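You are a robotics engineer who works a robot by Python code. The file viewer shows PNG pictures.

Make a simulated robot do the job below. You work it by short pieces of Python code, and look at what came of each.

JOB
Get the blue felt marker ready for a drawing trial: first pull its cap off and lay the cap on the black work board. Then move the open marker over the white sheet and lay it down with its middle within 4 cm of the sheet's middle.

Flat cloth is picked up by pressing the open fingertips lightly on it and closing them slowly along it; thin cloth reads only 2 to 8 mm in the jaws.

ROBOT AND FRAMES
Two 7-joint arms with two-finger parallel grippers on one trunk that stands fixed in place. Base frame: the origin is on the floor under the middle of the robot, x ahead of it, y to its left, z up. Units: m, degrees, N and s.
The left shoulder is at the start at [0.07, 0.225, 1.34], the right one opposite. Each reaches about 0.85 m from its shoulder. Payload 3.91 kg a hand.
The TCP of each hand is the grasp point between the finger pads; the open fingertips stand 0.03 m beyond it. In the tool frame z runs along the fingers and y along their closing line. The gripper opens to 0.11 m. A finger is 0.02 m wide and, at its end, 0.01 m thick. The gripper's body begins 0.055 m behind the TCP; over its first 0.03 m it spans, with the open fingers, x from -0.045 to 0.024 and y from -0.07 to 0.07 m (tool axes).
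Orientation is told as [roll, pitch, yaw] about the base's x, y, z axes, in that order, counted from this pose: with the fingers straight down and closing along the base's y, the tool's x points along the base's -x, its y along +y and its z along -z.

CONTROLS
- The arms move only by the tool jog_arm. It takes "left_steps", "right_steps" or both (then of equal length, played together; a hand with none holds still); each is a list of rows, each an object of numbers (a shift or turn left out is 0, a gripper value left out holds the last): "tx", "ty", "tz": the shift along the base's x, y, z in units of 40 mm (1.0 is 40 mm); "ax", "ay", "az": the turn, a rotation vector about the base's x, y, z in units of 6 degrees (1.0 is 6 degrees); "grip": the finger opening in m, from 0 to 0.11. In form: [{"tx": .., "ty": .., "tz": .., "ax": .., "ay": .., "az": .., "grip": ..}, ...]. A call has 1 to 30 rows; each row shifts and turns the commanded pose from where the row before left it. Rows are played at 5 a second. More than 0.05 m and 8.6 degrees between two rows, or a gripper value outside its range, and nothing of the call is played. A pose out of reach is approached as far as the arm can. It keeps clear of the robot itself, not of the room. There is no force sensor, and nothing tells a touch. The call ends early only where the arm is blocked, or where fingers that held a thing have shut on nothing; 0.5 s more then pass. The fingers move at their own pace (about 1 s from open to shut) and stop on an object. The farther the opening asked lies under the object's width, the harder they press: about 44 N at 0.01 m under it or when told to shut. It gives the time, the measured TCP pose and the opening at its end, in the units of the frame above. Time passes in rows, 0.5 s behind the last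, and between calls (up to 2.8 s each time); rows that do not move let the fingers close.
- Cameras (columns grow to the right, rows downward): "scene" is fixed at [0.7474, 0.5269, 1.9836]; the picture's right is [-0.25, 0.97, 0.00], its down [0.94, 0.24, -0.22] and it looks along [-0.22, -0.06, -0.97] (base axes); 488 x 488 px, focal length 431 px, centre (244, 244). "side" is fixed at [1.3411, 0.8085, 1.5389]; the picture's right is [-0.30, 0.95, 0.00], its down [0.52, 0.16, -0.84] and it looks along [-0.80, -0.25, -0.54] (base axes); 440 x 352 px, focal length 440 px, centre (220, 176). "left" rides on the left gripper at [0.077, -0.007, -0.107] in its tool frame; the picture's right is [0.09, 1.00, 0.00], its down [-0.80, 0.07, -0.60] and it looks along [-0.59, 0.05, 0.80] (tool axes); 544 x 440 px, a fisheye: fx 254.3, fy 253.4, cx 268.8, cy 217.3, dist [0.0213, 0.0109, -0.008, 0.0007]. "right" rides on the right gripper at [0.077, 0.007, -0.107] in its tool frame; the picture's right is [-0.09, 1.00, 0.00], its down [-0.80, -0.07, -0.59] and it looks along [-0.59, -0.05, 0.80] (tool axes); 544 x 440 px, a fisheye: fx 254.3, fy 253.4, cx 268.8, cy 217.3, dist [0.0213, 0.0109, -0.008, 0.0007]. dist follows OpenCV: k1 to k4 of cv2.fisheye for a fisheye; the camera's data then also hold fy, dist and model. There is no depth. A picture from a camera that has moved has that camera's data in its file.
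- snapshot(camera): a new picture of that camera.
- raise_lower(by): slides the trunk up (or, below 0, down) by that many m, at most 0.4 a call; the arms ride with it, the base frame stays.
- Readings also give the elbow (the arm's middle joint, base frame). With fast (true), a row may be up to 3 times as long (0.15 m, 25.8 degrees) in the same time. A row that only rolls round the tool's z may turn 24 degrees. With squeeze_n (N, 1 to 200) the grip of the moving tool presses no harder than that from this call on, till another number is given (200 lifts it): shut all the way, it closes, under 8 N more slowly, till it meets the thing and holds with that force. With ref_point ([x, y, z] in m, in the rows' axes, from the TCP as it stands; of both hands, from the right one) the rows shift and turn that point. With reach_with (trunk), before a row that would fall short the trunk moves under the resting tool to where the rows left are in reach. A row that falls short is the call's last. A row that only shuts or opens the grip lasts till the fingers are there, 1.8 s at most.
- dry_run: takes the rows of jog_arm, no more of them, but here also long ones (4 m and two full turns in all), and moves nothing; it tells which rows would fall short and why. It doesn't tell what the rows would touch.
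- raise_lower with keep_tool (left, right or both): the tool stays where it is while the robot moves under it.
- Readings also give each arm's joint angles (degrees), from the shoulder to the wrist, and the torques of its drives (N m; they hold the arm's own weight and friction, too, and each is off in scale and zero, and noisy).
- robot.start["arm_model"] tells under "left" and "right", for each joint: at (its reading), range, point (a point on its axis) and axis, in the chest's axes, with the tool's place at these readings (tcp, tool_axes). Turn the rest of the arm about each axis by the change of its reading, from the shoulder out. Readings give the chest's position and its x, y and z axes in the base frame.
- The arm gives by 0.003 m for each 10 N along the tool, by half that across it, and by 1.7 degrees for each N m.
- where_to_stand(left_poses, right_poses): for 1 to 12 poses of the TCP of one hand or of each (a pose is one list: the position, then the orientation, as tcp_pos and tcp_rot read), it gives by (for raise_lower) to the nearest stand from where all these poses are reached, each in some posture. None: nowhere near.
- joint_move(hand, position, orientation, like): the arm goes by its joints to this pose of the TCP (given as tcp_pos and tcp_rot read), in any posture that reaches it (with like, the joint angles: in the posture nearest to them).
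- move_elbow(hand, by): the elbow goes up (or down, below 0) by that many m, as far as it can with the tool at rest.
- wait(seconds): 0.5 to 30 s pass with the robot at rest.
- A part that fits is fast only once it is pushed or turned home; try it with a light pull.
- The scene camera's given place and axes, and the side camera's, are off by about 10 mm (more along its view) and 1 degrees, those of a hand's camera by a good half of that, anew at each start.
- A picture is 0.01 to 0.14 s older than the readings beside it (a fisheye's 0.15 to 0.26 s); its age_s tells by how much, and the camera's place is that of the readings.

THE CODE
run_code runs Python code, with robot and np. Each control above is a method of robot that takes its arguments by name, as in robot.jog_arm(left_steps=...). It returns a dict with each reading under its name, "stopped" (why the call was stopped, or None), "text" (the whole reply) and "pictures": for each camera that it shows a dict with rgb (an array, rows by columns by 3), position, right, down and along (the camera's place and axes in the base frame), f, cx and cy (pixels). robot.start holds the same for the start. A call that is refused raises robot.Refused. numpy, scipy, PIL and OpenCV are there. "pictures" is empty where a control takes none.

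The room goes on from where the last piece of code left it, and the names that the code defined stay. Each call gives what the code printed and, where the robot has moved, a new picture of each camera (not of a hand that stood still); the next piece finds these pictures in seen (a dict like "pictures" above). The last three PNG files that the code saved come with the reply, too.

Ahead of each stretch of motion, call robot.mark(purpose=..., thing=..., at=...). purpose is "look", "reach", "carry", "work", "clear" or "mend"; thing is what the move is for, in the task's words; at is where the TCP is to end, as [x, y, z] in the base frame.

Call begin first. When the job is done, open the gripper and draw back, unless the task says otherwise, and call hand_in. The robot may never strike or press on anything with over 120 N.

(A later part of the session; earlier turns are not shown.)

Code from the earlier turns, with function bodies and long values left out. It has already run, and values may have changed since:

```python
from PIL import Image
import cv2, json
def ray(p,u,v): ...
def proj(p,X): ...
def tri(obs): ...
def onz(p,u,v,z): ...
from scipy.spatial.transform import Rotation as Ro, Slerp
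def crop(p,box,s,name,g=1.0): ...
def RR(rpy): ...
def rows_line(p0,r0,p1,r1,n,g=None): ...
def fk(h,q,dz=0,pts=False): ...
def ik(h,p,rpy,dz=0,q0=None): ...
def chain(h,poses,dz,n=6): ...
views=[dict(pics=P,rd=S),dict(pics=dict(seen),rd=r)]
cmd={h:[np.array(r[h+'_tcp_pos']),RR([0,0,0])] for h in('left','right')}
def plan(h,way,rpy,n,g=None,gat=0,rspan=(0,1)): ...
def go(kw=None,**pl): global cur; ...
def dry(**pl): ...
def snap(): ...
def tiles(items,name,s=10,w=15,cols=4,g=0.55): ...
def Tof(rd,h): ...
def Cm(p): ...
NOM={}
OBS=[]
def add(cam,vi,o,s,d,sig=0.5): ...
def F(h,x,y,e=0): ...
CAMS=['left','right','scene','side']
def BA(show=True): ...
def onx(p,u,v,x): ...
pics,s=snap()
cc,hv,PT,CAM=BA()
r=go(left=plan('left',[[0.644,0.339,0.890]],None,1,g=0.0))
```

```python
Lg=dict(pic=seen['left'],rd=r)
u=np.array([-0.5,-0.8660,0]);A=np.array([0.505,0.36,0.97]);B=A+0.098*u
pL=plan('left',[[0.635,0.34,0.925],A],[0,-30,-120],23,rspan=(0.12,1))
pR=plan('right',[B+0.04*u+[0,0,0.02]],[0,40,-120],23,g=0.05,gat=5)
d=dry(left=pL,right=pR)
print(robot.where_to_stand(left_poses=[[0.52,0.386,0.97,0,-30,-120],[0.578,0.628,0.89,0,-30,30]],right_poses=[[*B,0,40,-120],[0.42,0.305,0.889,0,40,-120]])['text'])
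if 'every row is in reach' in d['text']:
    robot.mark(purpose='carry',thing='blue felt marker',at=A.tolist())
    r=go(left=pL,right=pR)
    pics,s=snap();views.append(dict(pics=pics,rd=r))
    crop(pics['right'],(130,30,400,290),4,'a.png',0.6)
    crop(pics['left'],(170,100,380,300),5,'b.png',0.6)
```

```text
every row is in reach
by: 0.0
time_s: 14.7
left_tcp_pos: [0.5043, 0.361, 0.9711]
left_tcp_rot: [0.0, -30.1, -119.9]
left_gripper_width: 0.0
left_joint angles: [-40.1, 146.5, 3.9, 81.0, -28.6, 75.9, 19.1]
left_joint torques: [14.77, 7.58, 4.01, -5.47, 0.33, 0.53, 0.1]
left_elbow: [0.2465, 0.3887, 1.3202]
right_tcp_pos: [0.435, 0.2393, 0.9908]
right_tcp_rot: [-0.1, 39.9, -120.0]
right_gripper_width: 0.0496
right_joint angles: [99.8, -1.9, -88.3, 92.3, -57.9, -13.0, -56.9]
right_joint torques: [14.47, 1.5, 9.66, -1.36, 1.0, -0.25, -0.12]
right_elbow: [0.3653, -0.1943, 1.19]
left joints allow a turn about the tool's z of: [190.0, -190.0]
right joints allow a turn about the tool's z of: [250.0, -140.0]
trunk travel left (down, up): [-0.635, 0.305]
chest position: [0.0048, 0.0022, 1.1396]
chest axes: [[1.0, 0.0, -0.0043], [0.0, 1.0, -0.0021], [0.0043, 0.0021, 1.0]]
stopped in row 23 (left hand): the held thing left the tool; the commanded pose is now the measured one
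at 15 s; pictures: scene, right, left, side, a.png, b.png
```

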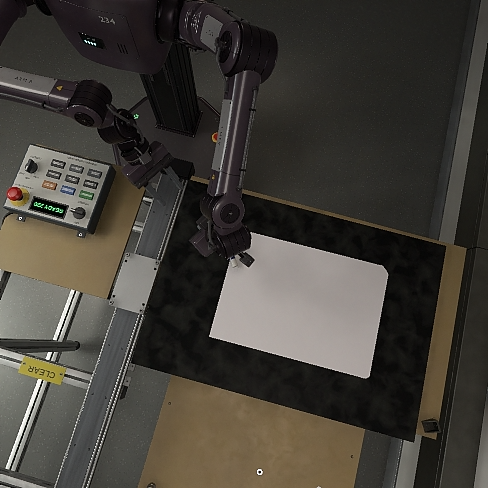

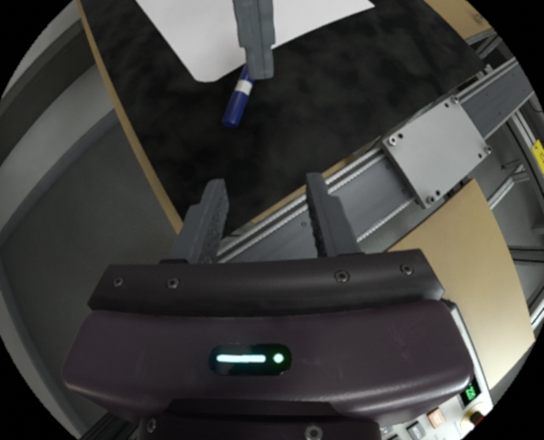

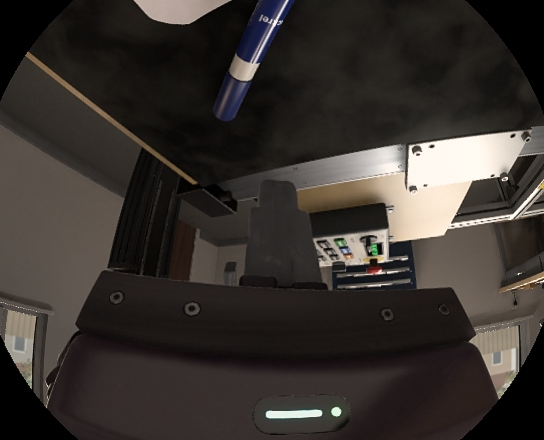

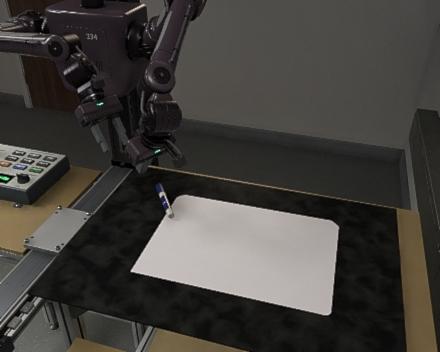

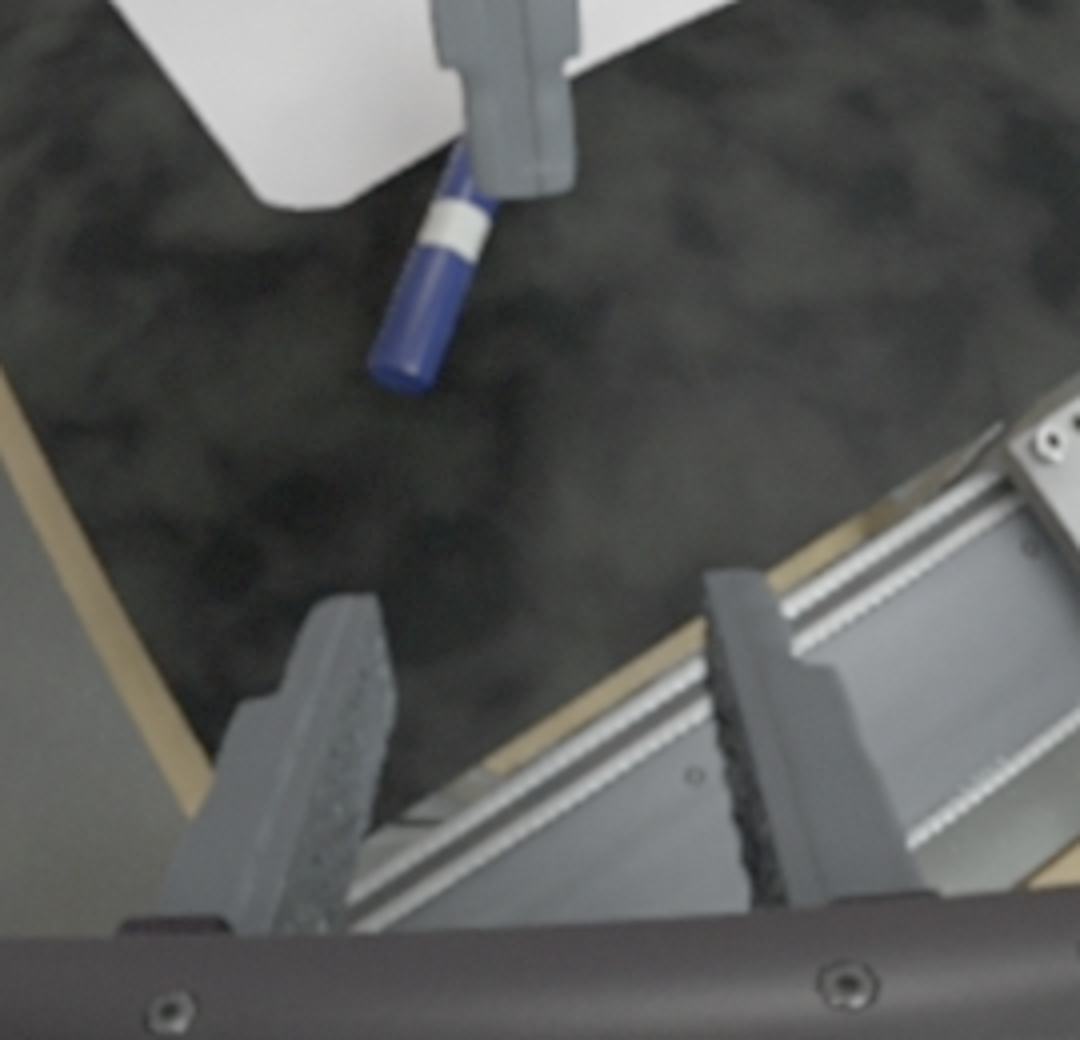

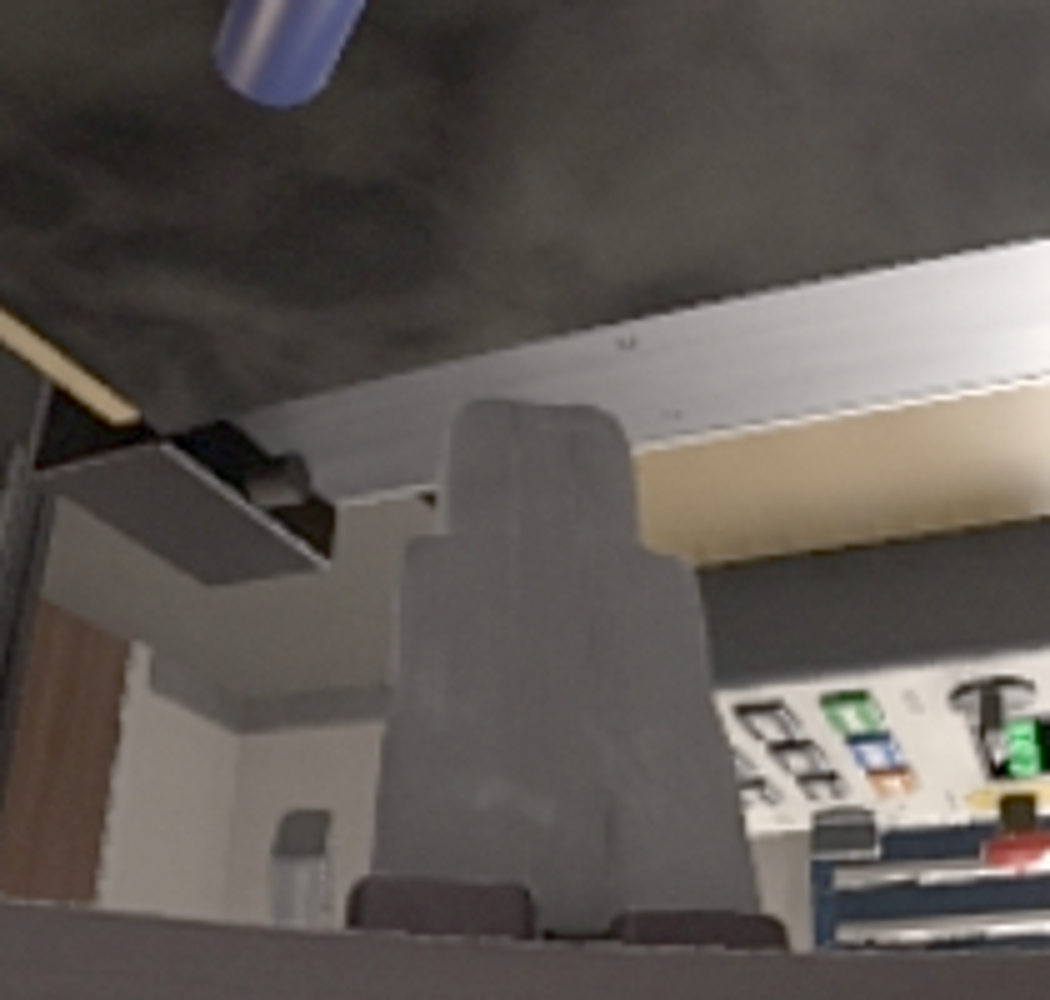

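```python
for h in('left','right'): cmd[h]=[np.array(r[h+'_tcp_pos']),RR(r[h+'_tcp_rot'])]
pics,s=snap();views[4]['pics']=pics
crop(pics['left'],(0,0,544,320),3,'a.png',0.7)
crop(pics['right'],(60,0,544,300),3,'b.png',0.7)
crop(views[3]['pics']['left'],(225,120,335,270),5,'t1.png',0.5);crop(Lg['pic'],(225,120,335,270),5,'t2.png',0.5);crop(pics['side'],(145,175,185,225),15,'t3.png',0.6)
Image.fromarray(np.hstack([np.array(Image.open(f't{i}.png')) for i in(1,2,3)])).save('c.png')
import os
for i in(1,2,3):os.remove(f't{i}.png')
```

```text
at 15 s; pictures: a.png, b.png, c.png
```

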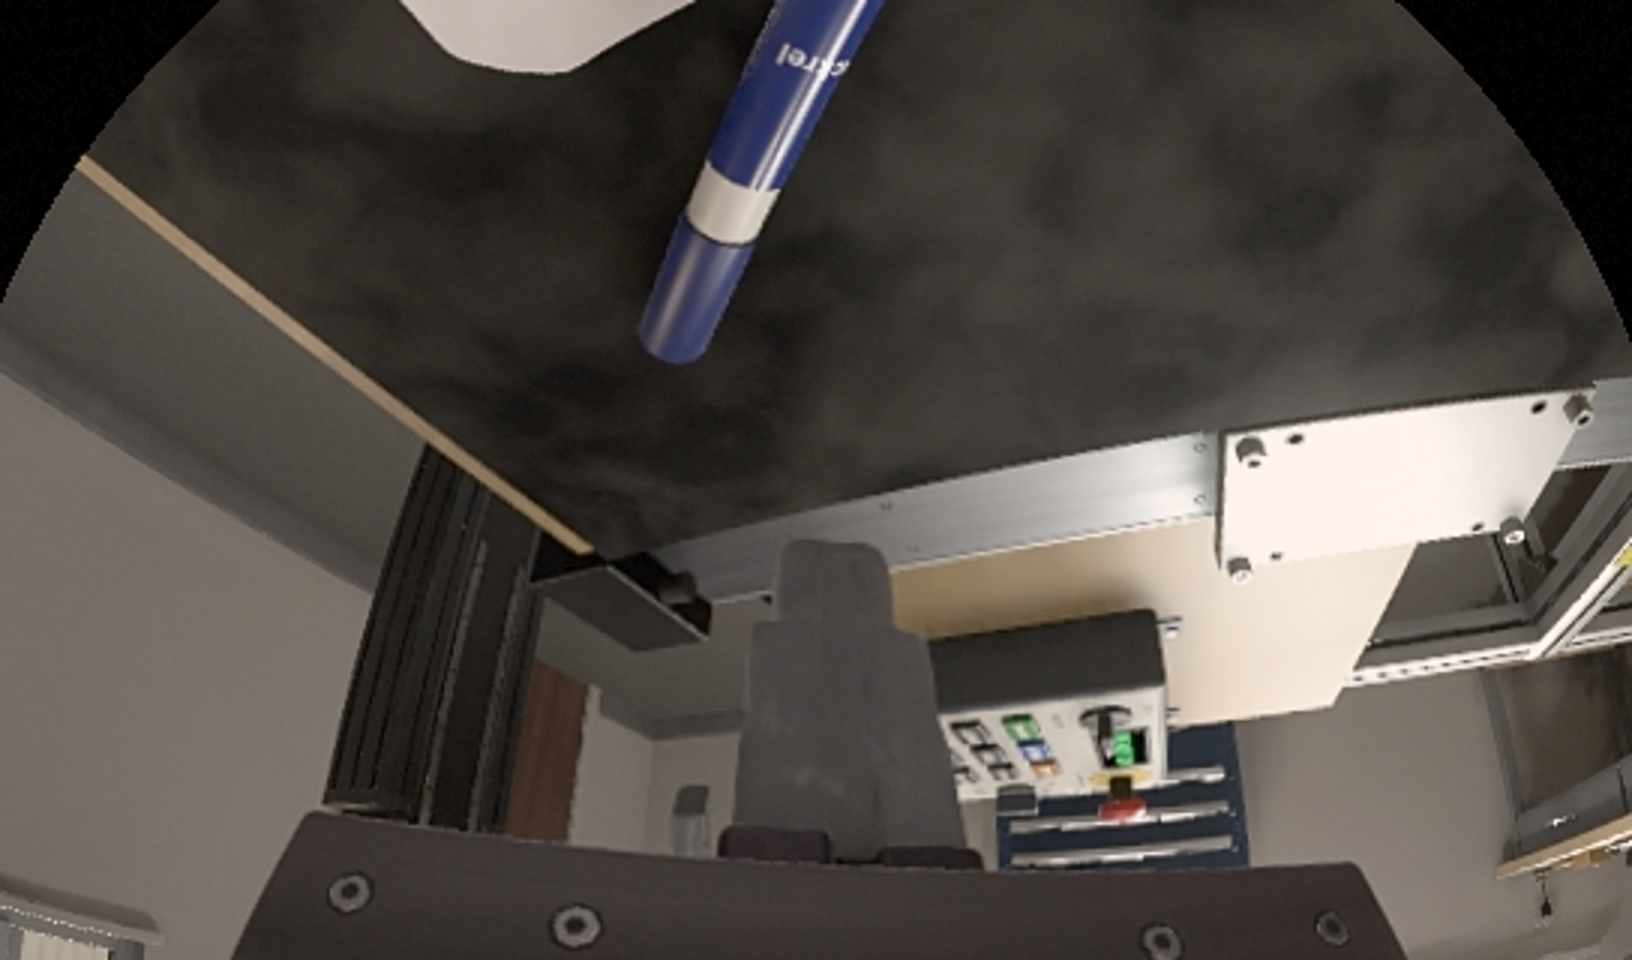

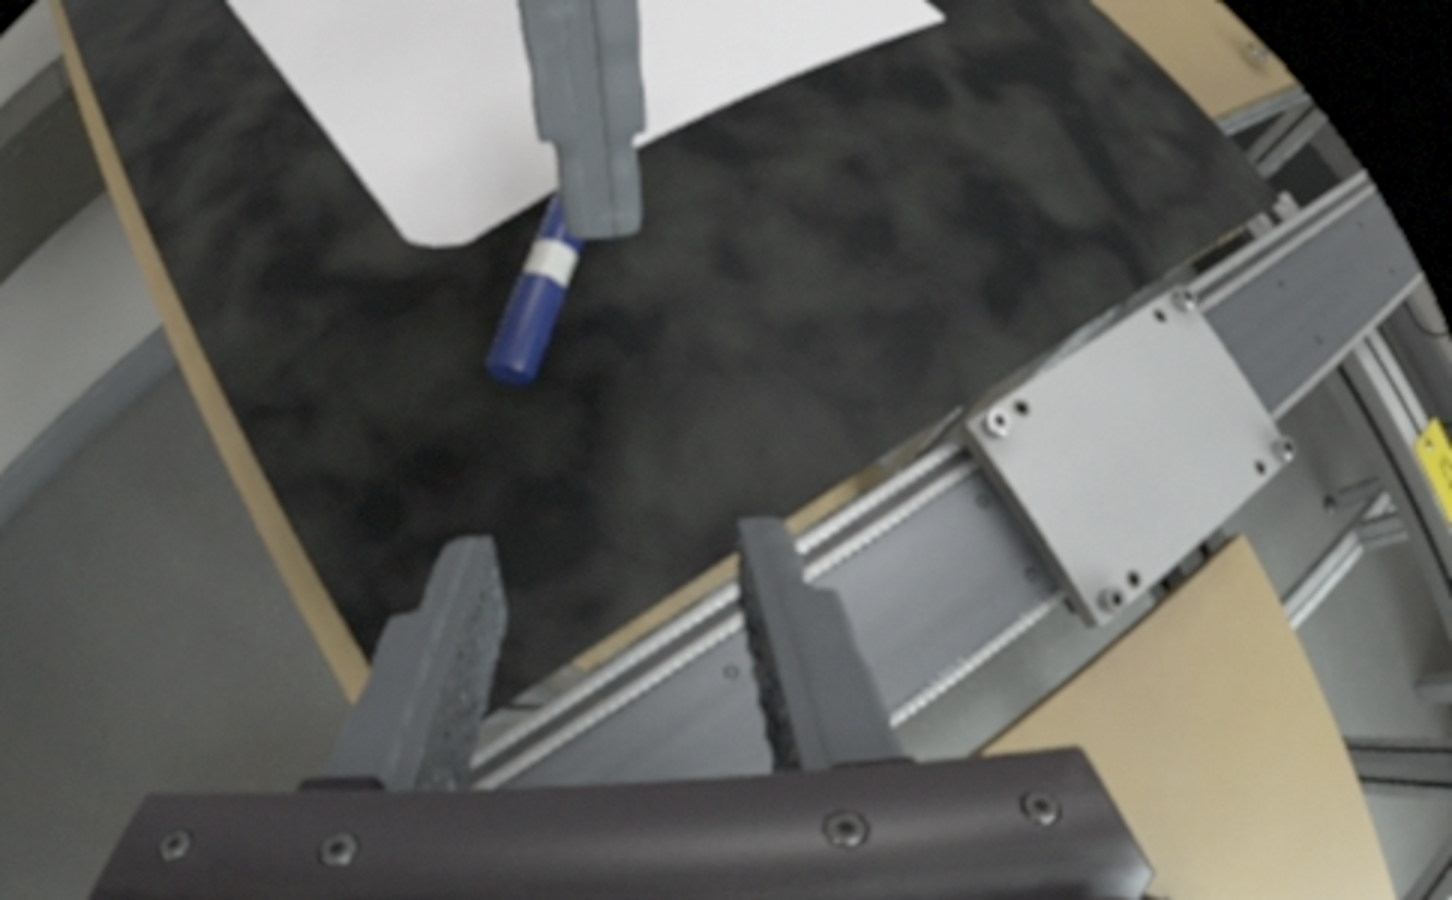

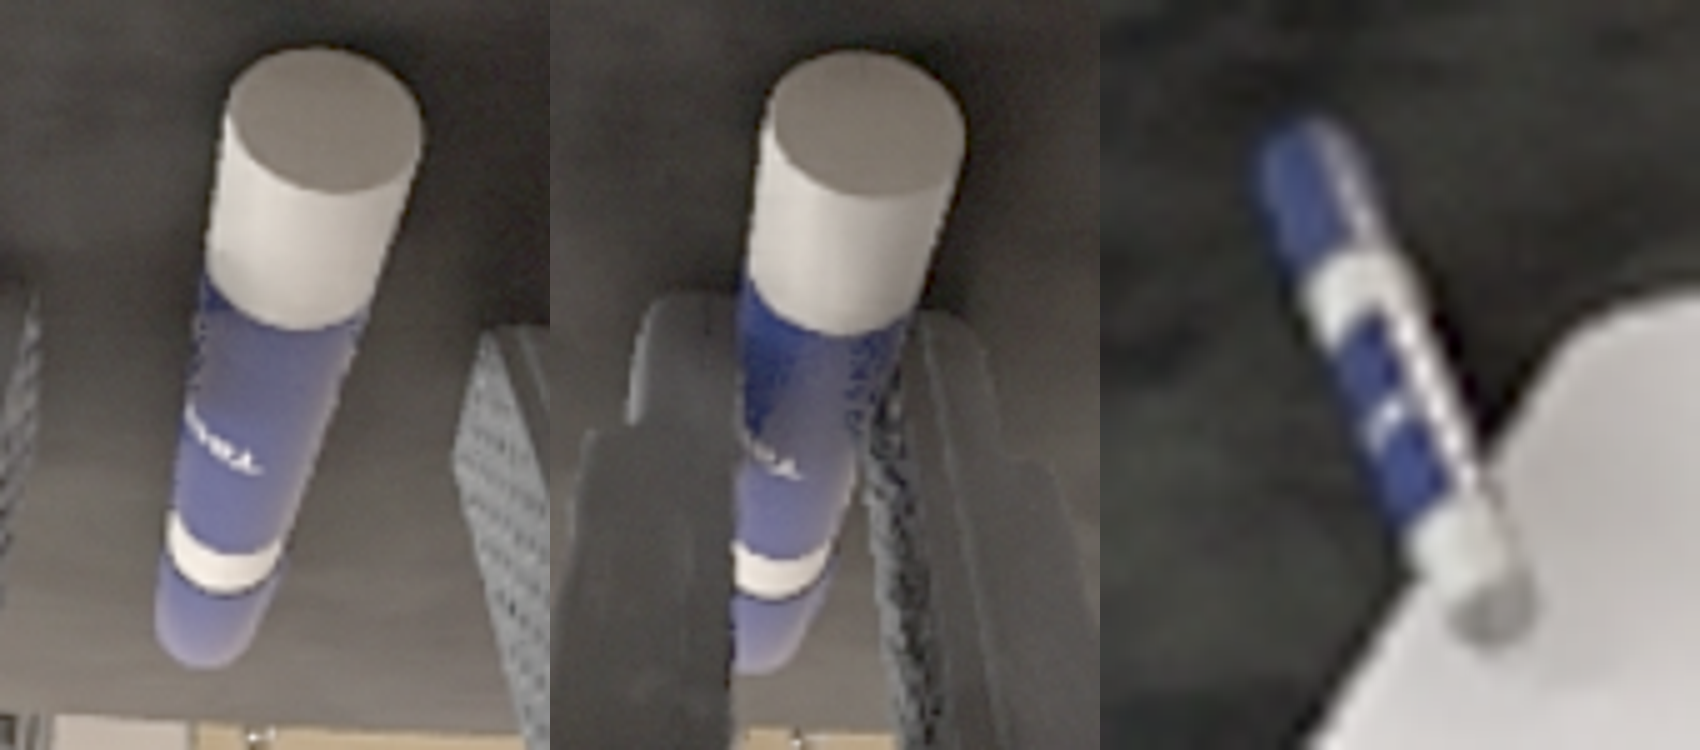

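```python
add('left',4,(0,0),3,dict(s1=(1242,575),s2=(1254,460),s3=(1516,537),s4=(1582,415),h1=(1276,555),h2=(1296,439),h3=(1477,526),h4=(1538,407),m2=(886,506),m1=(913,548),k1=(607,566),k3=(638,651),k4=(708,640),green=(1021,729)))
OBS[:]=[o for o in OBS if not(o[0]=='left' and o[1]==4 and o[2]=='k1')]
add('left',4,(0,0),3,dict(k2=(607,566),k1=(533,582)))
add('right',4,(60,0),3,dict(s1=(1116,599),s2=(999,421),s3=(1287,448),s4=(1188,297),h1=(1133,579),h2=(1022,408),h3=(1260,467),h4=(1160,315),m2=(731,672),sh=(946,19),w2=(1243,534)))
add('right',4,(60,0),3,{F('right',1,-1):(491,535),F('right',-1,-1):(508,607),F('right',1,1):(738,518),F('left',-1,1,-.0009):(614,236)})
cc,hv,PT,CAM=BA();print(hv[4].round(4))
cL,cR,cD=CAM('left',4),CAM('right',4),CAM('side',4)
zb=np.mean([PT[k][2] for k in('b1','b2','b3','b4')]);print(zb)
for uv in[(777,0),(884,5),(704,168),(778,200),(679,220),(756,246),(639,335),(705,350)]:print('edge',onz(cL,uv[0]/3-.5,uv[1]/3-.5,zb+.009))
print('cap end R',onz(cR,60+511/3-.5,370/3-.5,zb+.009))
print('rear end side',onz(cD,145+(1492-1100)/15-.5,175+605/15-.5,zb+.009))
print('cap/band top',tri([(cL,722/3-.5,243/3-.5),(cR,60+548/3-.5,275/3-.5),(cD,145+245/15-.5,175+255/15-.5)]))
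print('band/label top',tri([(cL,752/3-.5,189/3-.5),(cR,60+560/3-.5,240/3-.5),(cD,145+275/15-.5,175+312/15-.5)]))
```

```text
cams [[-0.0041 -0.0064  0.0084  0.0009  0.0027 -0.0034]
 [ 0.0014 -0.0002 -0.0037  0.0084  0.004  -0.0094]
 [-0.0037 -0.0079 -0.0112 -0.0029 -0.0002 -0.0204]
 [-0.0012 -0.0011 -0.0042 -0.0058  0.0125  0.002 ]] g [ 0.0005 -0.0003 -0.0051  0.0008 -0.0004  0.0009  0.0003] rms 0.7147558557720542
out ('left', 0, 's2') [0.3 2.6]
out ('right', 0, 'p1') [-1.   2.6]
out ('right', 4, ('f', 'right', -1, -1, 0)) [-1.3  4.6]
out ('right', 4, ('f', 'left', -1, 1, -0.0009)) [-3.9  0.2]
b1 [0.354  0.2585 0.8558] [0.0007 0.0008 0.0012]
b2 [0.3512 0.9875 0.8567] [0.0024 0.0029 0.0014]
b3 [0.8621 0.993  0.8566] [0.0021 0.0033 0.0013]
b4 [0.867  0.264  0.8565] [0.0015 0.0014 0.0013]
blue [ 0.4766 -0.0508  0.8673] [0.001  0.0009 0.0015]
green [0.4763 0.0028 0.8677] [0.0008 0.0007 0.0012]
h1 [0.6204 0.1639 0.8567] [0.0007 0.0007 0.001 ]
h2 [0.6205 0.2459 0.8568] [0.0007 0.0006 0.001 ]
h3 [0.7186 0.1638 0.8572] [0.001  0.0008 0.0011]
h4 [0.7182 0.2459 0.8571] [0.0009 0.0007 0.0011]
m1 [0.4646 0.1885 0.8389] [0.0006 0.0006 0.0011]
m2 [0.4642 0.2243 0.8394] [0.0006 0.0006 0.0011]
me [0.6079 0.3395 0.8673] [0.0012 0.0006 0.0013]
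s1 [0.6039 0.1632 0.8631] [0.0007 0.0007 0.0011]
s2 [0.6037 0.2459 0.8637] [0.0006 0.0006 0.001 ]
s3 [0.7358 0.1627 0.8633] [0.001  0.0008 0.0011]
s4 [0.7359 0.2452 0.8623] [0.001  0.0007 0.0011]
sh [0.7522 0.4351 0.8582] [0.0012 0.0009 0.0012]
[[ 0.0005 -0.0013 -0.0001 -0.0003  0.0006 -0.001 ]
 [-0.0006  0.001   0.0004  0.0004 -0.0007  0.0011]]
0.8564103748207468
edge [0.5199 0.4252 0.8654]
edge [0.5372 0.4164 0.8654]
edge [0.4883 0.3974 0.8654]
edge [0.4987 0.3829 0.8654]
edge [0.4759 0.3878 0.8654]
edge [0.4881 0.3733 0.8654]
edge [0.446  0.361  0.8654]
edge [0.459  0.3483 0.8654]
cap end R [0.4571 0.3629 0.8654]
rear end side [0.555  0.4485 0.8654]
cap/band top (array([0.4865, 0.3874, 0.8765]), [0.0031, 0.0036, 0.0061])
band/label top (array([0.4991, 0.398 , 0.8763]), [0.0042, 0.0028, 0.0063])
at 15 s; pictures: none, as the robot has not moved
```

```python
def overlay(c,E,a,box,s,name=None,rings=((0,.0085),(.0205,.0087),(.080,.0087),(.096,.0097),(.137,.009)),extra=()):
    im=cv2.resize((255*(c['rgb']/255.)**.6).astype(np.uint8)[box[1]:box[3],box[0]:box[2]],None,fx=s,fy=s,interpolation=cv2.INTER_CUBIC)
    a=np.array(a)/np.linalg.norm(a);e1=np.cross(a,[0,0,1]);e1/=np.linalg.norm(e1);e2=np.cross(a,e1)
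    for l,rad in rings:
        for t in np.linspace(0,6.283,25):
            q=(proj(c,E+l*a+rad*(np.cos(t)*e1+np.sin(t)*e2))+.5-box[:2])*s;cv2.circle(im,(int(q[0]),int(q[1])),1,(255,60,0),-1)
    for X in extra:
        q=(proj(c,X)+.5-box[:2])*s;cv2.circle(im,(int(q[0]),int(q[1])),2,(0,255,0),-1)
    if name:Image.fromarray(im).save(name)
    return im
psi=-137.5;u=np.array([np.cos(np.radians(psi)),np.sin(np.radians(psi)),0]);E=np.array([0.4560,0.3585,0.866])-0.137*u;print(E)
Image.fromarray(np.hstack([overlay(cL,E,u,(200,0,310,140),5),overlay(cR,E,u,(210,55,270,125+0),10),overlay(cD,E,u,(145,175,185,225),14)])).save('a.png')
def reach(h,p,rpy,q0):
    q,e=ik(h,np.array(p)-[0.004,0,-0.002],rpy,-0.2,q0);return q,e
qL=r['left_joint angles'];qR=r['right_joint angles']
for t in(0,5,10):
    print('L grasp',t,reach('left',[0.515,0.413,0.889],[0,-t,psi],qL))
    for p in([0.60,0.642],[0.59,0.634],[0.58,0.626]):print('  L final',p,reach('left',p+[0.89],[0,-t,38],[-53,126,15,66,-35,13,143]))
for t in(15,20,25,30,40):
    for p in([0.455,0.358,0.91],[0.43,0.33,0.889],[0.41,0.31,0.889]):print('R',t,p,reach('right',p,[0,t,psi],qR))
```

```text
[0.557007   0.45105586 0.866     ]
L grasp 0 (array([-42., 146.,   4.,  91., -36.,  37.,  -2.]), 0.0)
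  L final [0.6, 0.642] (array([-65., 142.,  -9.,  44.,  -9.,  57., 171.]), 33.3)
  L final [0.59, 0.634] (array([-65., 142., -10.,  45.,  -9.,  59., 171.]), 24.9)
  L final [0.58, 0.626] (array([-65., 143., -10.,  45., -10.,  60., 171.]), 16.6)
L grasp 5 (array([-44., 146.,   5.,  87., -37.,  44.,  -4.]), 0.0)
  L final [0.6, 0.642] (array([-65., 142.,  -9.,  45.,  -9.,  54., 171.]), 22.9)
  L final [0.59, 0.634] (array([-65., 143.,  -9.,  45., -10.,  56., 171.]), 14.5)
  L final [0.58, 0.626] (array([-65., 143., -10.,  46., -10.,  57., 171.]), 6.1)
L grasp 10 (array([-47., 146.,   7.,  82., -39.,  51.,  -7.]), 0.0)
  L final [0.6, 0.642] (array([-65., 142.,  -9.,  46.,  -9.,  51., 171.]), 12.8)
  L final [0.59, 0.634] (array([-65., 143.,  -9.,  46., -10.,  52., 171.]), 4.2)
  L final [0.58, 0.626] (array([-65., 139.,   4.,  46., -31.,  49., 154.]), 0.0)
R 15 [0.455, 0.358, 0.91] (array([ 88., -22., -88.,  60., -60., -12., -56.]), 70.8)
R 15 [0.43, 0.33, 0.889] (array([ 85., -22., -87.,  63., -66., -15., -54.]), 52.4)
R 15 [0.41, 0.31, 0.889] (array([ 87., -22., -88.,  66., -69., -14., -49.]), 40.0)
R 20 [0.455, 0.358, 0.91] (array([ 85., -22., -86.,  61., -60., -18., -59.]), 61.4)
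R 20 [0.43, 0.33, 0.889] (array([ 83., -22., -86.,  64., -65., -21., -56.]), 43.1)
R 20 [0.41, 0.31, 0.889] (array([ 85., -22., -87.,  67., -69., -20., -50.]), 31.3)
R 25 [0.455, 0.358, 0.91] (array([ 82., -22., -84.,  62., -58., -24., -62.]), 52.0)
R 25 [0.43, 0.33, 0.889] (array([ 80., -22., -84.,  65., -64., -28., -58.]), 34.0)
R 25 [0.41, 0.31, 0.889] (array([ 82., -22., -85.,  68., -69., -27., -52.]), 22.8)
R 30 [0.455, 0.358, 0.91] (array([ 79., -22., -82.,  63., -57., -31., -66.]), 42.7)
R 30 [0.43, 0.33, 0.889] (array([ 76., -22., -82.,  66., -63., -35., -62.]), 24.9)
R 30 [0.41, 0.31, 0.889] (array([ 78., -22., -83.,  69., -68., -35., -54.]), 14.4)
R 40 [0.455, 0.358, 0.91] (array([ 69., -22., -77.,  65., -49., -46., -79.]), 23.8)
R 40 [0.43, 0.33, 0.889] (array([ 61., -22., -73.,  69., -54., -56., -80.]), 5.9)
R 40 [0.41, 0.31, 0.889] (array([ 82., -22., -91.,  74., -61., -38., -48.]), 0.0)
at 15 s; pictures: a.png
```

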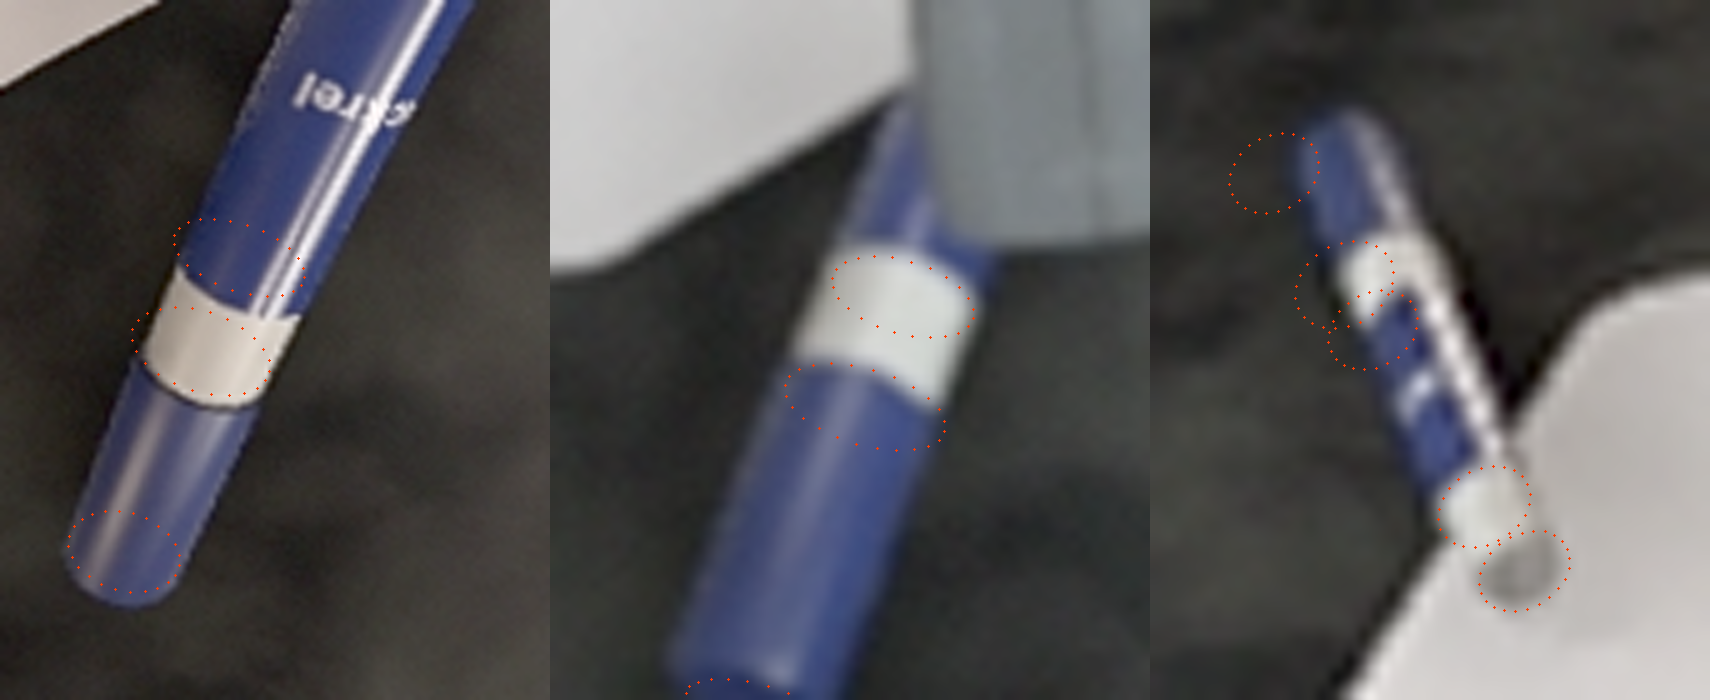

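```python
print({k:v['age_s'] for k,v in pics.items()})
r=robot.wait(seconds=1.0);print(r['text'])
pics,s=snap();views.append(dict(pics=pics,rd=r))
def camnow(c,pics,rd):
    p,R=NOM[c];e=cc[CAMS.index(c)];p=p+R@e[:3];R=R@Ro.from_rotvec(e[3:]).as_matrix()
    if c in('left','right'):
        X,T=Tof(rd,c);p=X+T@p;R=T@R
    return dict(pics[c],position=p,right=R[:,0],down=R[:,1],along=R[:,2])
cL,cR,cD=[dict(CAM(c,4),rgb=pics[c]['rgb']) for c in('left','right','side')]
Image.fromarray(np.hstack([overlay(cL,E,u,(160,0,310,140),5),overlay(cR,E,u,(170,0,290,140),5),overlay(cD,E,u,(140,165,195,235),10)])).save('a.png')
```

```text
{'left': 0.212, 'right': 0.214, 'scene': 0.034, 'side': 0.018}
time_s: 15.7
left_tcp_pos: [0.5045, 0.3611, 0.971]
left_tcp_rot: [0.0, -30.1, -119.9]
left_gripper_width: 0.0
left_joint angles: [-40.1, 146.5, 3.9, 81.0, -28.5, 75.9, 19.1]
left_joint torques: [15.04, 7.12, 4.12, -5.52, 0.2, 0.51, 0.01]
left_elbow: [0.2465, 0.3887, 1.3202]
right_tcp_pos: [0.4351, 0.2393, 0.9909]
right_tcp_rot: [-0.1, 39.9, -120.0]
right_gripper_width: 0.0496
right_joint angles: [99.9, -1.9, -88.2, 92.3, -57.9, -13.0, -56.9]
right_joint torques: [14.45, 1.47, 9.7, -1.37, 1.02, -0.38, -0.12]
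right_elbow: [0.3653, -0.1943, 1.19]
trunk travel left (down, up): [-0.635, 0.305]
chest position: [0.0049, 0.0023, 1.1396]
chest axes: [[1.0, 0.0, -0.0044], [0.0, 1.0, -0.0022], [0.0044, 0.0022, 1.0]]
at 16 s; pictures: scene, side, a.png
```

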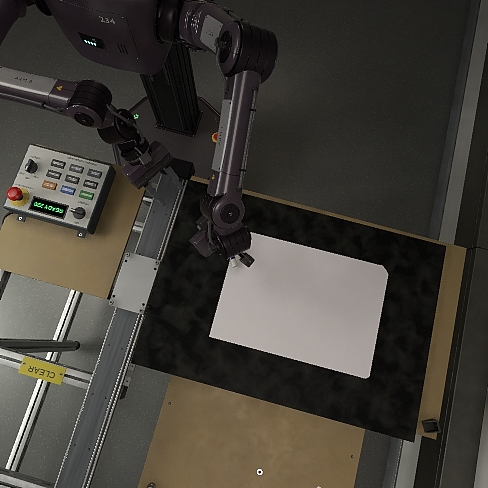

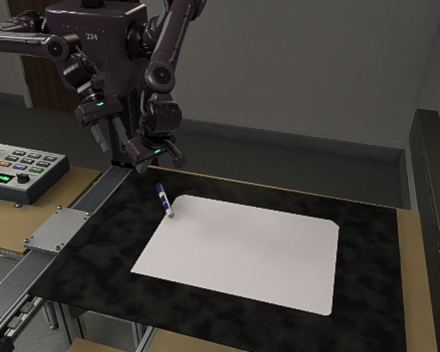

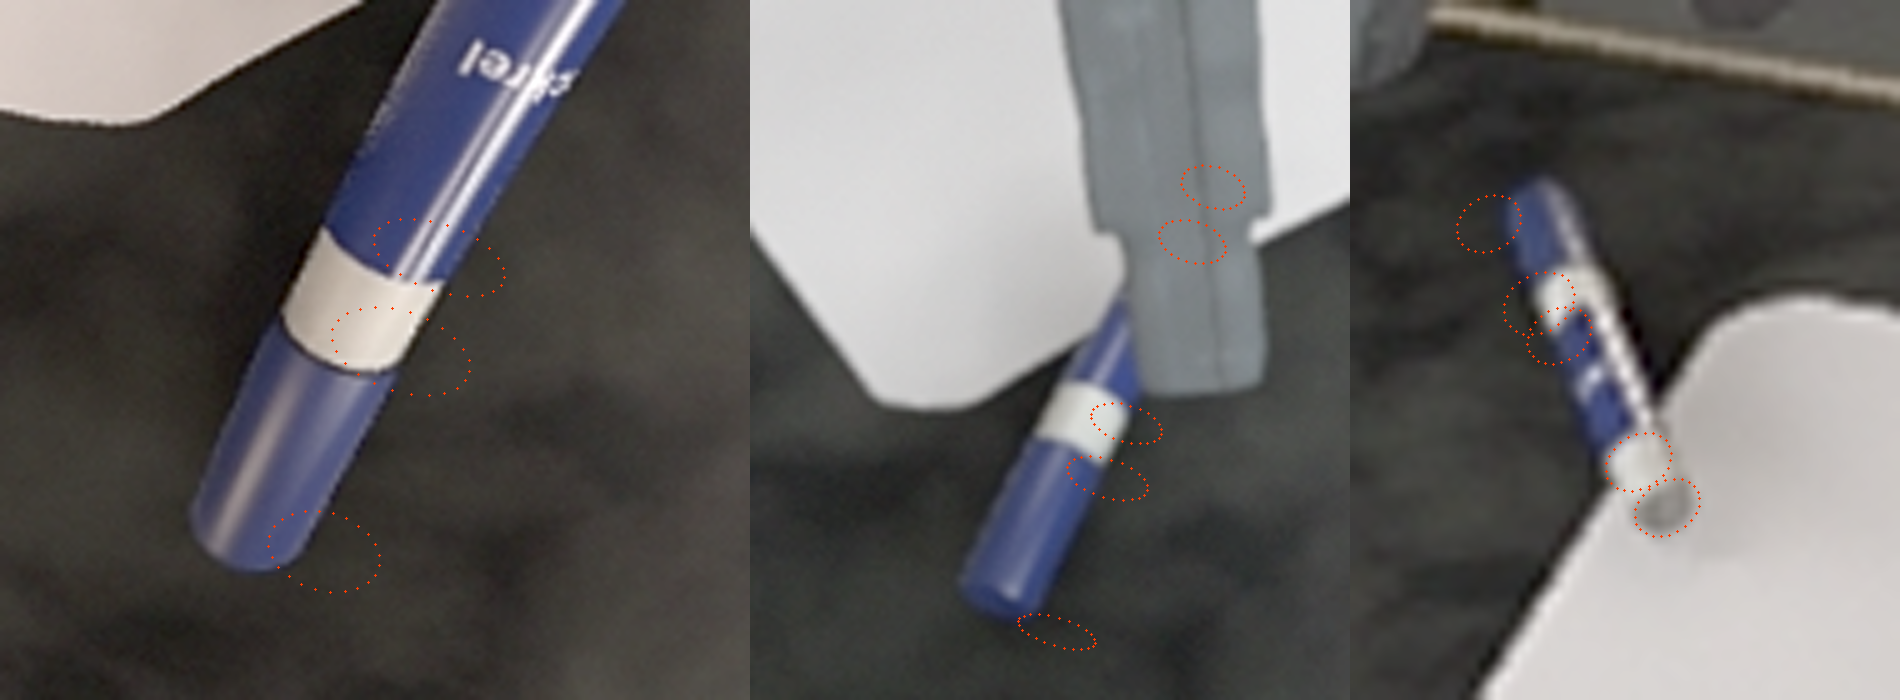

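```python
print(onz(cR,170+(1003-750)/5-.5,597/5-.5,0.867),onz(cD,140+(1663-1350)/10-.5,165+505/10-.5,0.867))
for uv in[(441,0),(625,0),(325,226),(446,283),(281,316),(396,375),(190,518),(303,545)]:print('edge',onz(cL,160+uv[0]/5-.5,uv[1]/5-.5,.867))
psi=-144.2;u=np.array([np.cos(np.radians(psi)),np.sin(np.radians(psi)),0]);E=np.array([0.4445,0.3675,0.867])-0.137*u;print(E)
RG=((0,.0085),(.0205,.0087),(.080,.0087),(.096,.009),(.137,.0085))
Image.fromarray(np.hstack([overlay(cL,E,u,(160,0,310,140),5,rings=RG),overlay(cR,E,u,(170,0,290,140),5,rings=RG),overlay(cD,E,u,(140,165,195,235),10,rings=RG)])).save('a.png')
for p in([0.575,0.622,0.89,0,-6,30],[0.58,0.626,0.89,0,-8,30],[0.57,0.618,0.89,0,-6,30],[0.585,0.63,0.89,0,-8,30]):print(p,robot.where_to_stand(left_poses=[p])['text'])
for p in([0.415,0.295,0.92,0,38,-140],[0.41,0.305,0.885,0,45,-135],[0.42,0.315,0.885,0,45,-130]):print(p,robot.where_to_stand(right_poses=[p])['text'])
```

```text
[0.4505 0.3733 0.867 ] [0.5574 0.45   0.867 ]
edge [0.515  0.4282 0.867 ]
edge [0.533  0.4199 0.867 ]
edge [0.4878 0.408  0.867 ]
edge [0.4971 0.3936 0.867 ]
edge [0.4752 0.399  0.867 ]
edge [0.4838 0.3834 0.867 ]
edge [0.4416 0.3749 0.867 ]
edge [0.4542 0.3618 0.867 ]
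[0.55561574 0.4476392  0.867     ]
[0.575, 0.622, 0.89, 0, -6, 30] by: 0.0
[0.58, 0.626, 0.89, 0, -8, 30] by: 0.0
[0.57, 0.618, 0.89, 0, -6, 30] by: 0.0
[0.585, 0.63, 0.89, 0, -8, 30] by: None
[0.415, 0.295, 0.92, 0, 38, -140] by: 0.1
[0.41, 0.305, 0.885, 0, 45, -135] by: 0.0
[0.42, 0.315, 0.885, 0, 45, -130] by: 0.0
at 16 s; pictures: scene, side, a.png
```

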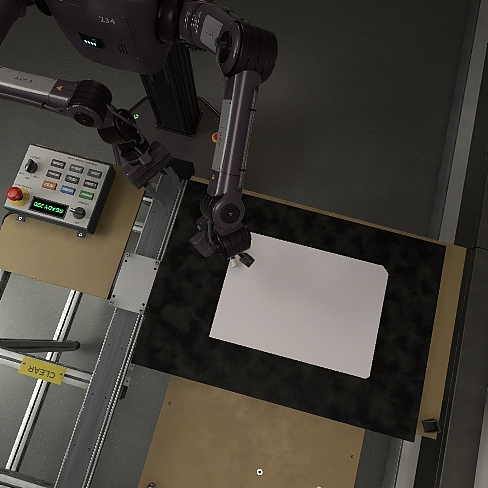

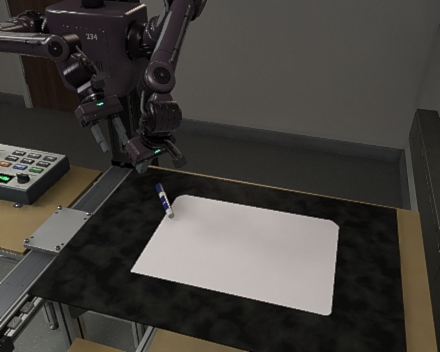

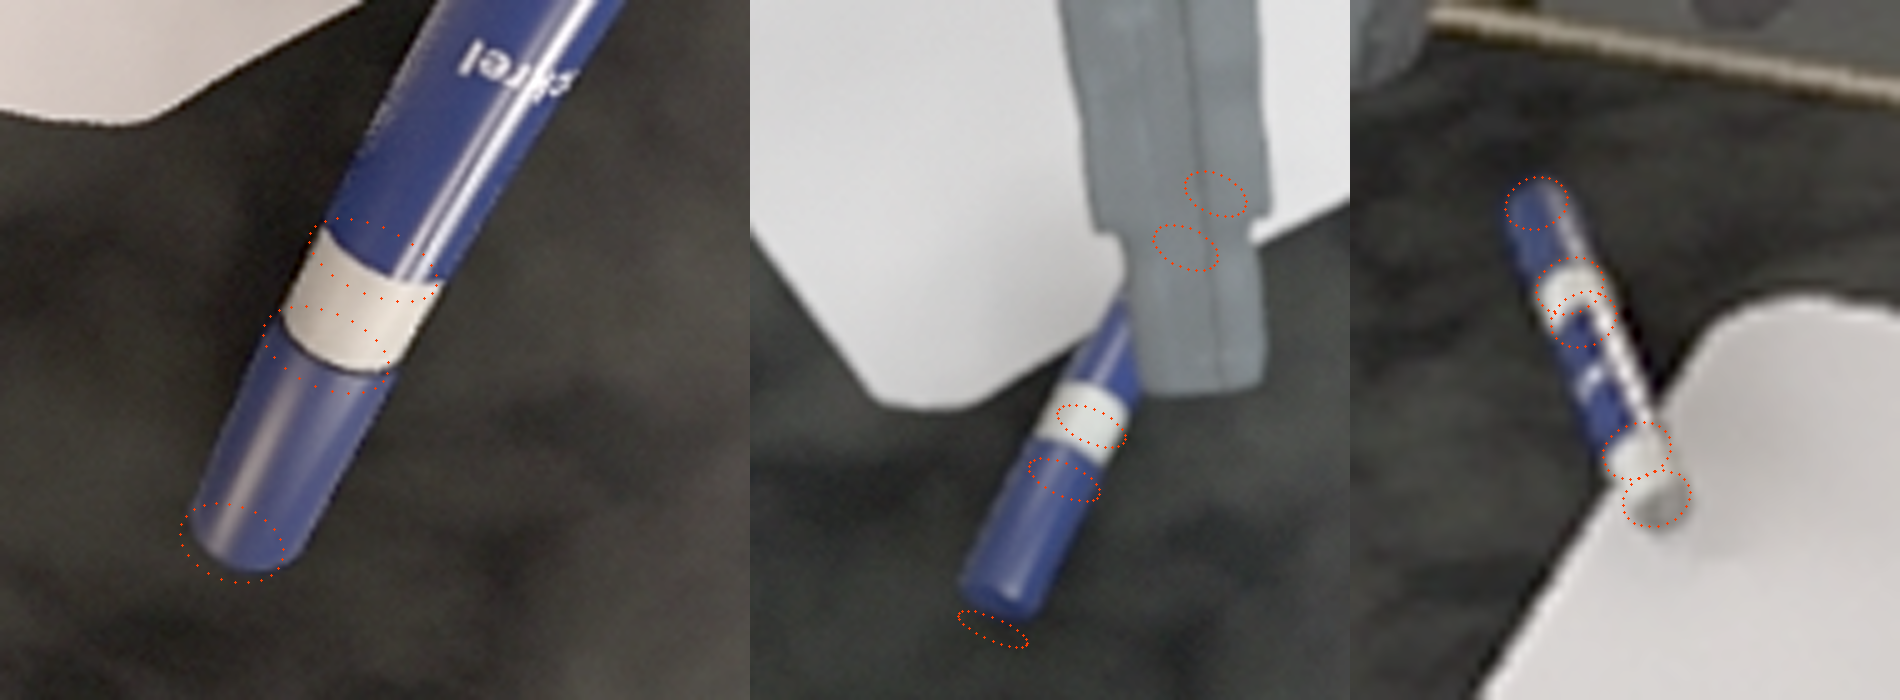

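```python
E=np.array([0.5600,0.4495,0.866]);T=E+0.046*u;T[2]=0.892
pL=plan('left',[[T[0]-0.002,T[1]-0.006,0.925],T],[0,-6,psi],11,g=0.045,rspan=(0,0.75))
d=dry(left=pL)
if 'every row is in reach' in d['text']:
    robot.mark(purpose='mend',thing='blue felt marker',at=T.tolist())
    r=go(left=pL)
    pics,s=snap();views.append(dict(pics=pics,rd=r))
    cL,cR,cD=[camnow(c,pics,r) for c in('left','right','side')]
    RG=((0,.0085),(.0205,.0087),(.080,.0087),(.096,.009),(.135,.008))
    X,Tm=Tof(r,'left');ex=[X+Tm@[x,y*r['left_gripper_width']/2,.03] for x in(-.01,.01) for y in(-1,1)]
    overlay(cL,E,u,(190,100,370,300),5,'a.png',RG,ex);overlay(cR,E,u,(190,0,310,140),7,'b.png',RG,ex)
```

```text
every row is in reach
time_s: 18.3
left_tcp_pos: [0.5224, 0.4224, 0.8913]
left_tcp_rot: [0.0, -6.2, -144.2]
left_gripper_width: 0.0456
left_joint angles: [-49.0, 140.6, 16.3, 80.7, -52.4, 42.2, -21.6]
left_joint torques: [15.3, 6.94, 4.46, -4.75, 0.01, 0.06, -0.06]
left_elbow: [0.2594, 0.4131, 1.2801]
right_tcp_pos: [0.4351, 0.2392, 0.9909]
right_tcp_rot: [-0.1, 39.9, -120.0]
right_gripper_width: 0.0496
right_joint angles: [99.9, -1.9, -88.2, 92.3, -57.9, -13.0, -56.9]
right_joint torques: [14.67, 1.37, 9.5, -1.15, 1.04, -0.34, -0.06]
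right_elbow: [0.3653, -0.1943, 1.19]
left joints allow a turn about the tool's z of: [160.0, -210.0]
trunk travel left (down, up): [-0.635, 0.305]
chest position: [0.0049, 0.0023, 1.1396]
chest axes: [[1.0, 0.0, -0.0044], [0.0, 1.0, -0.0022], [0.0044, 0.0022, 1.0]]
at 18 s; pictures: scene, left, side, a.png, b.png
```

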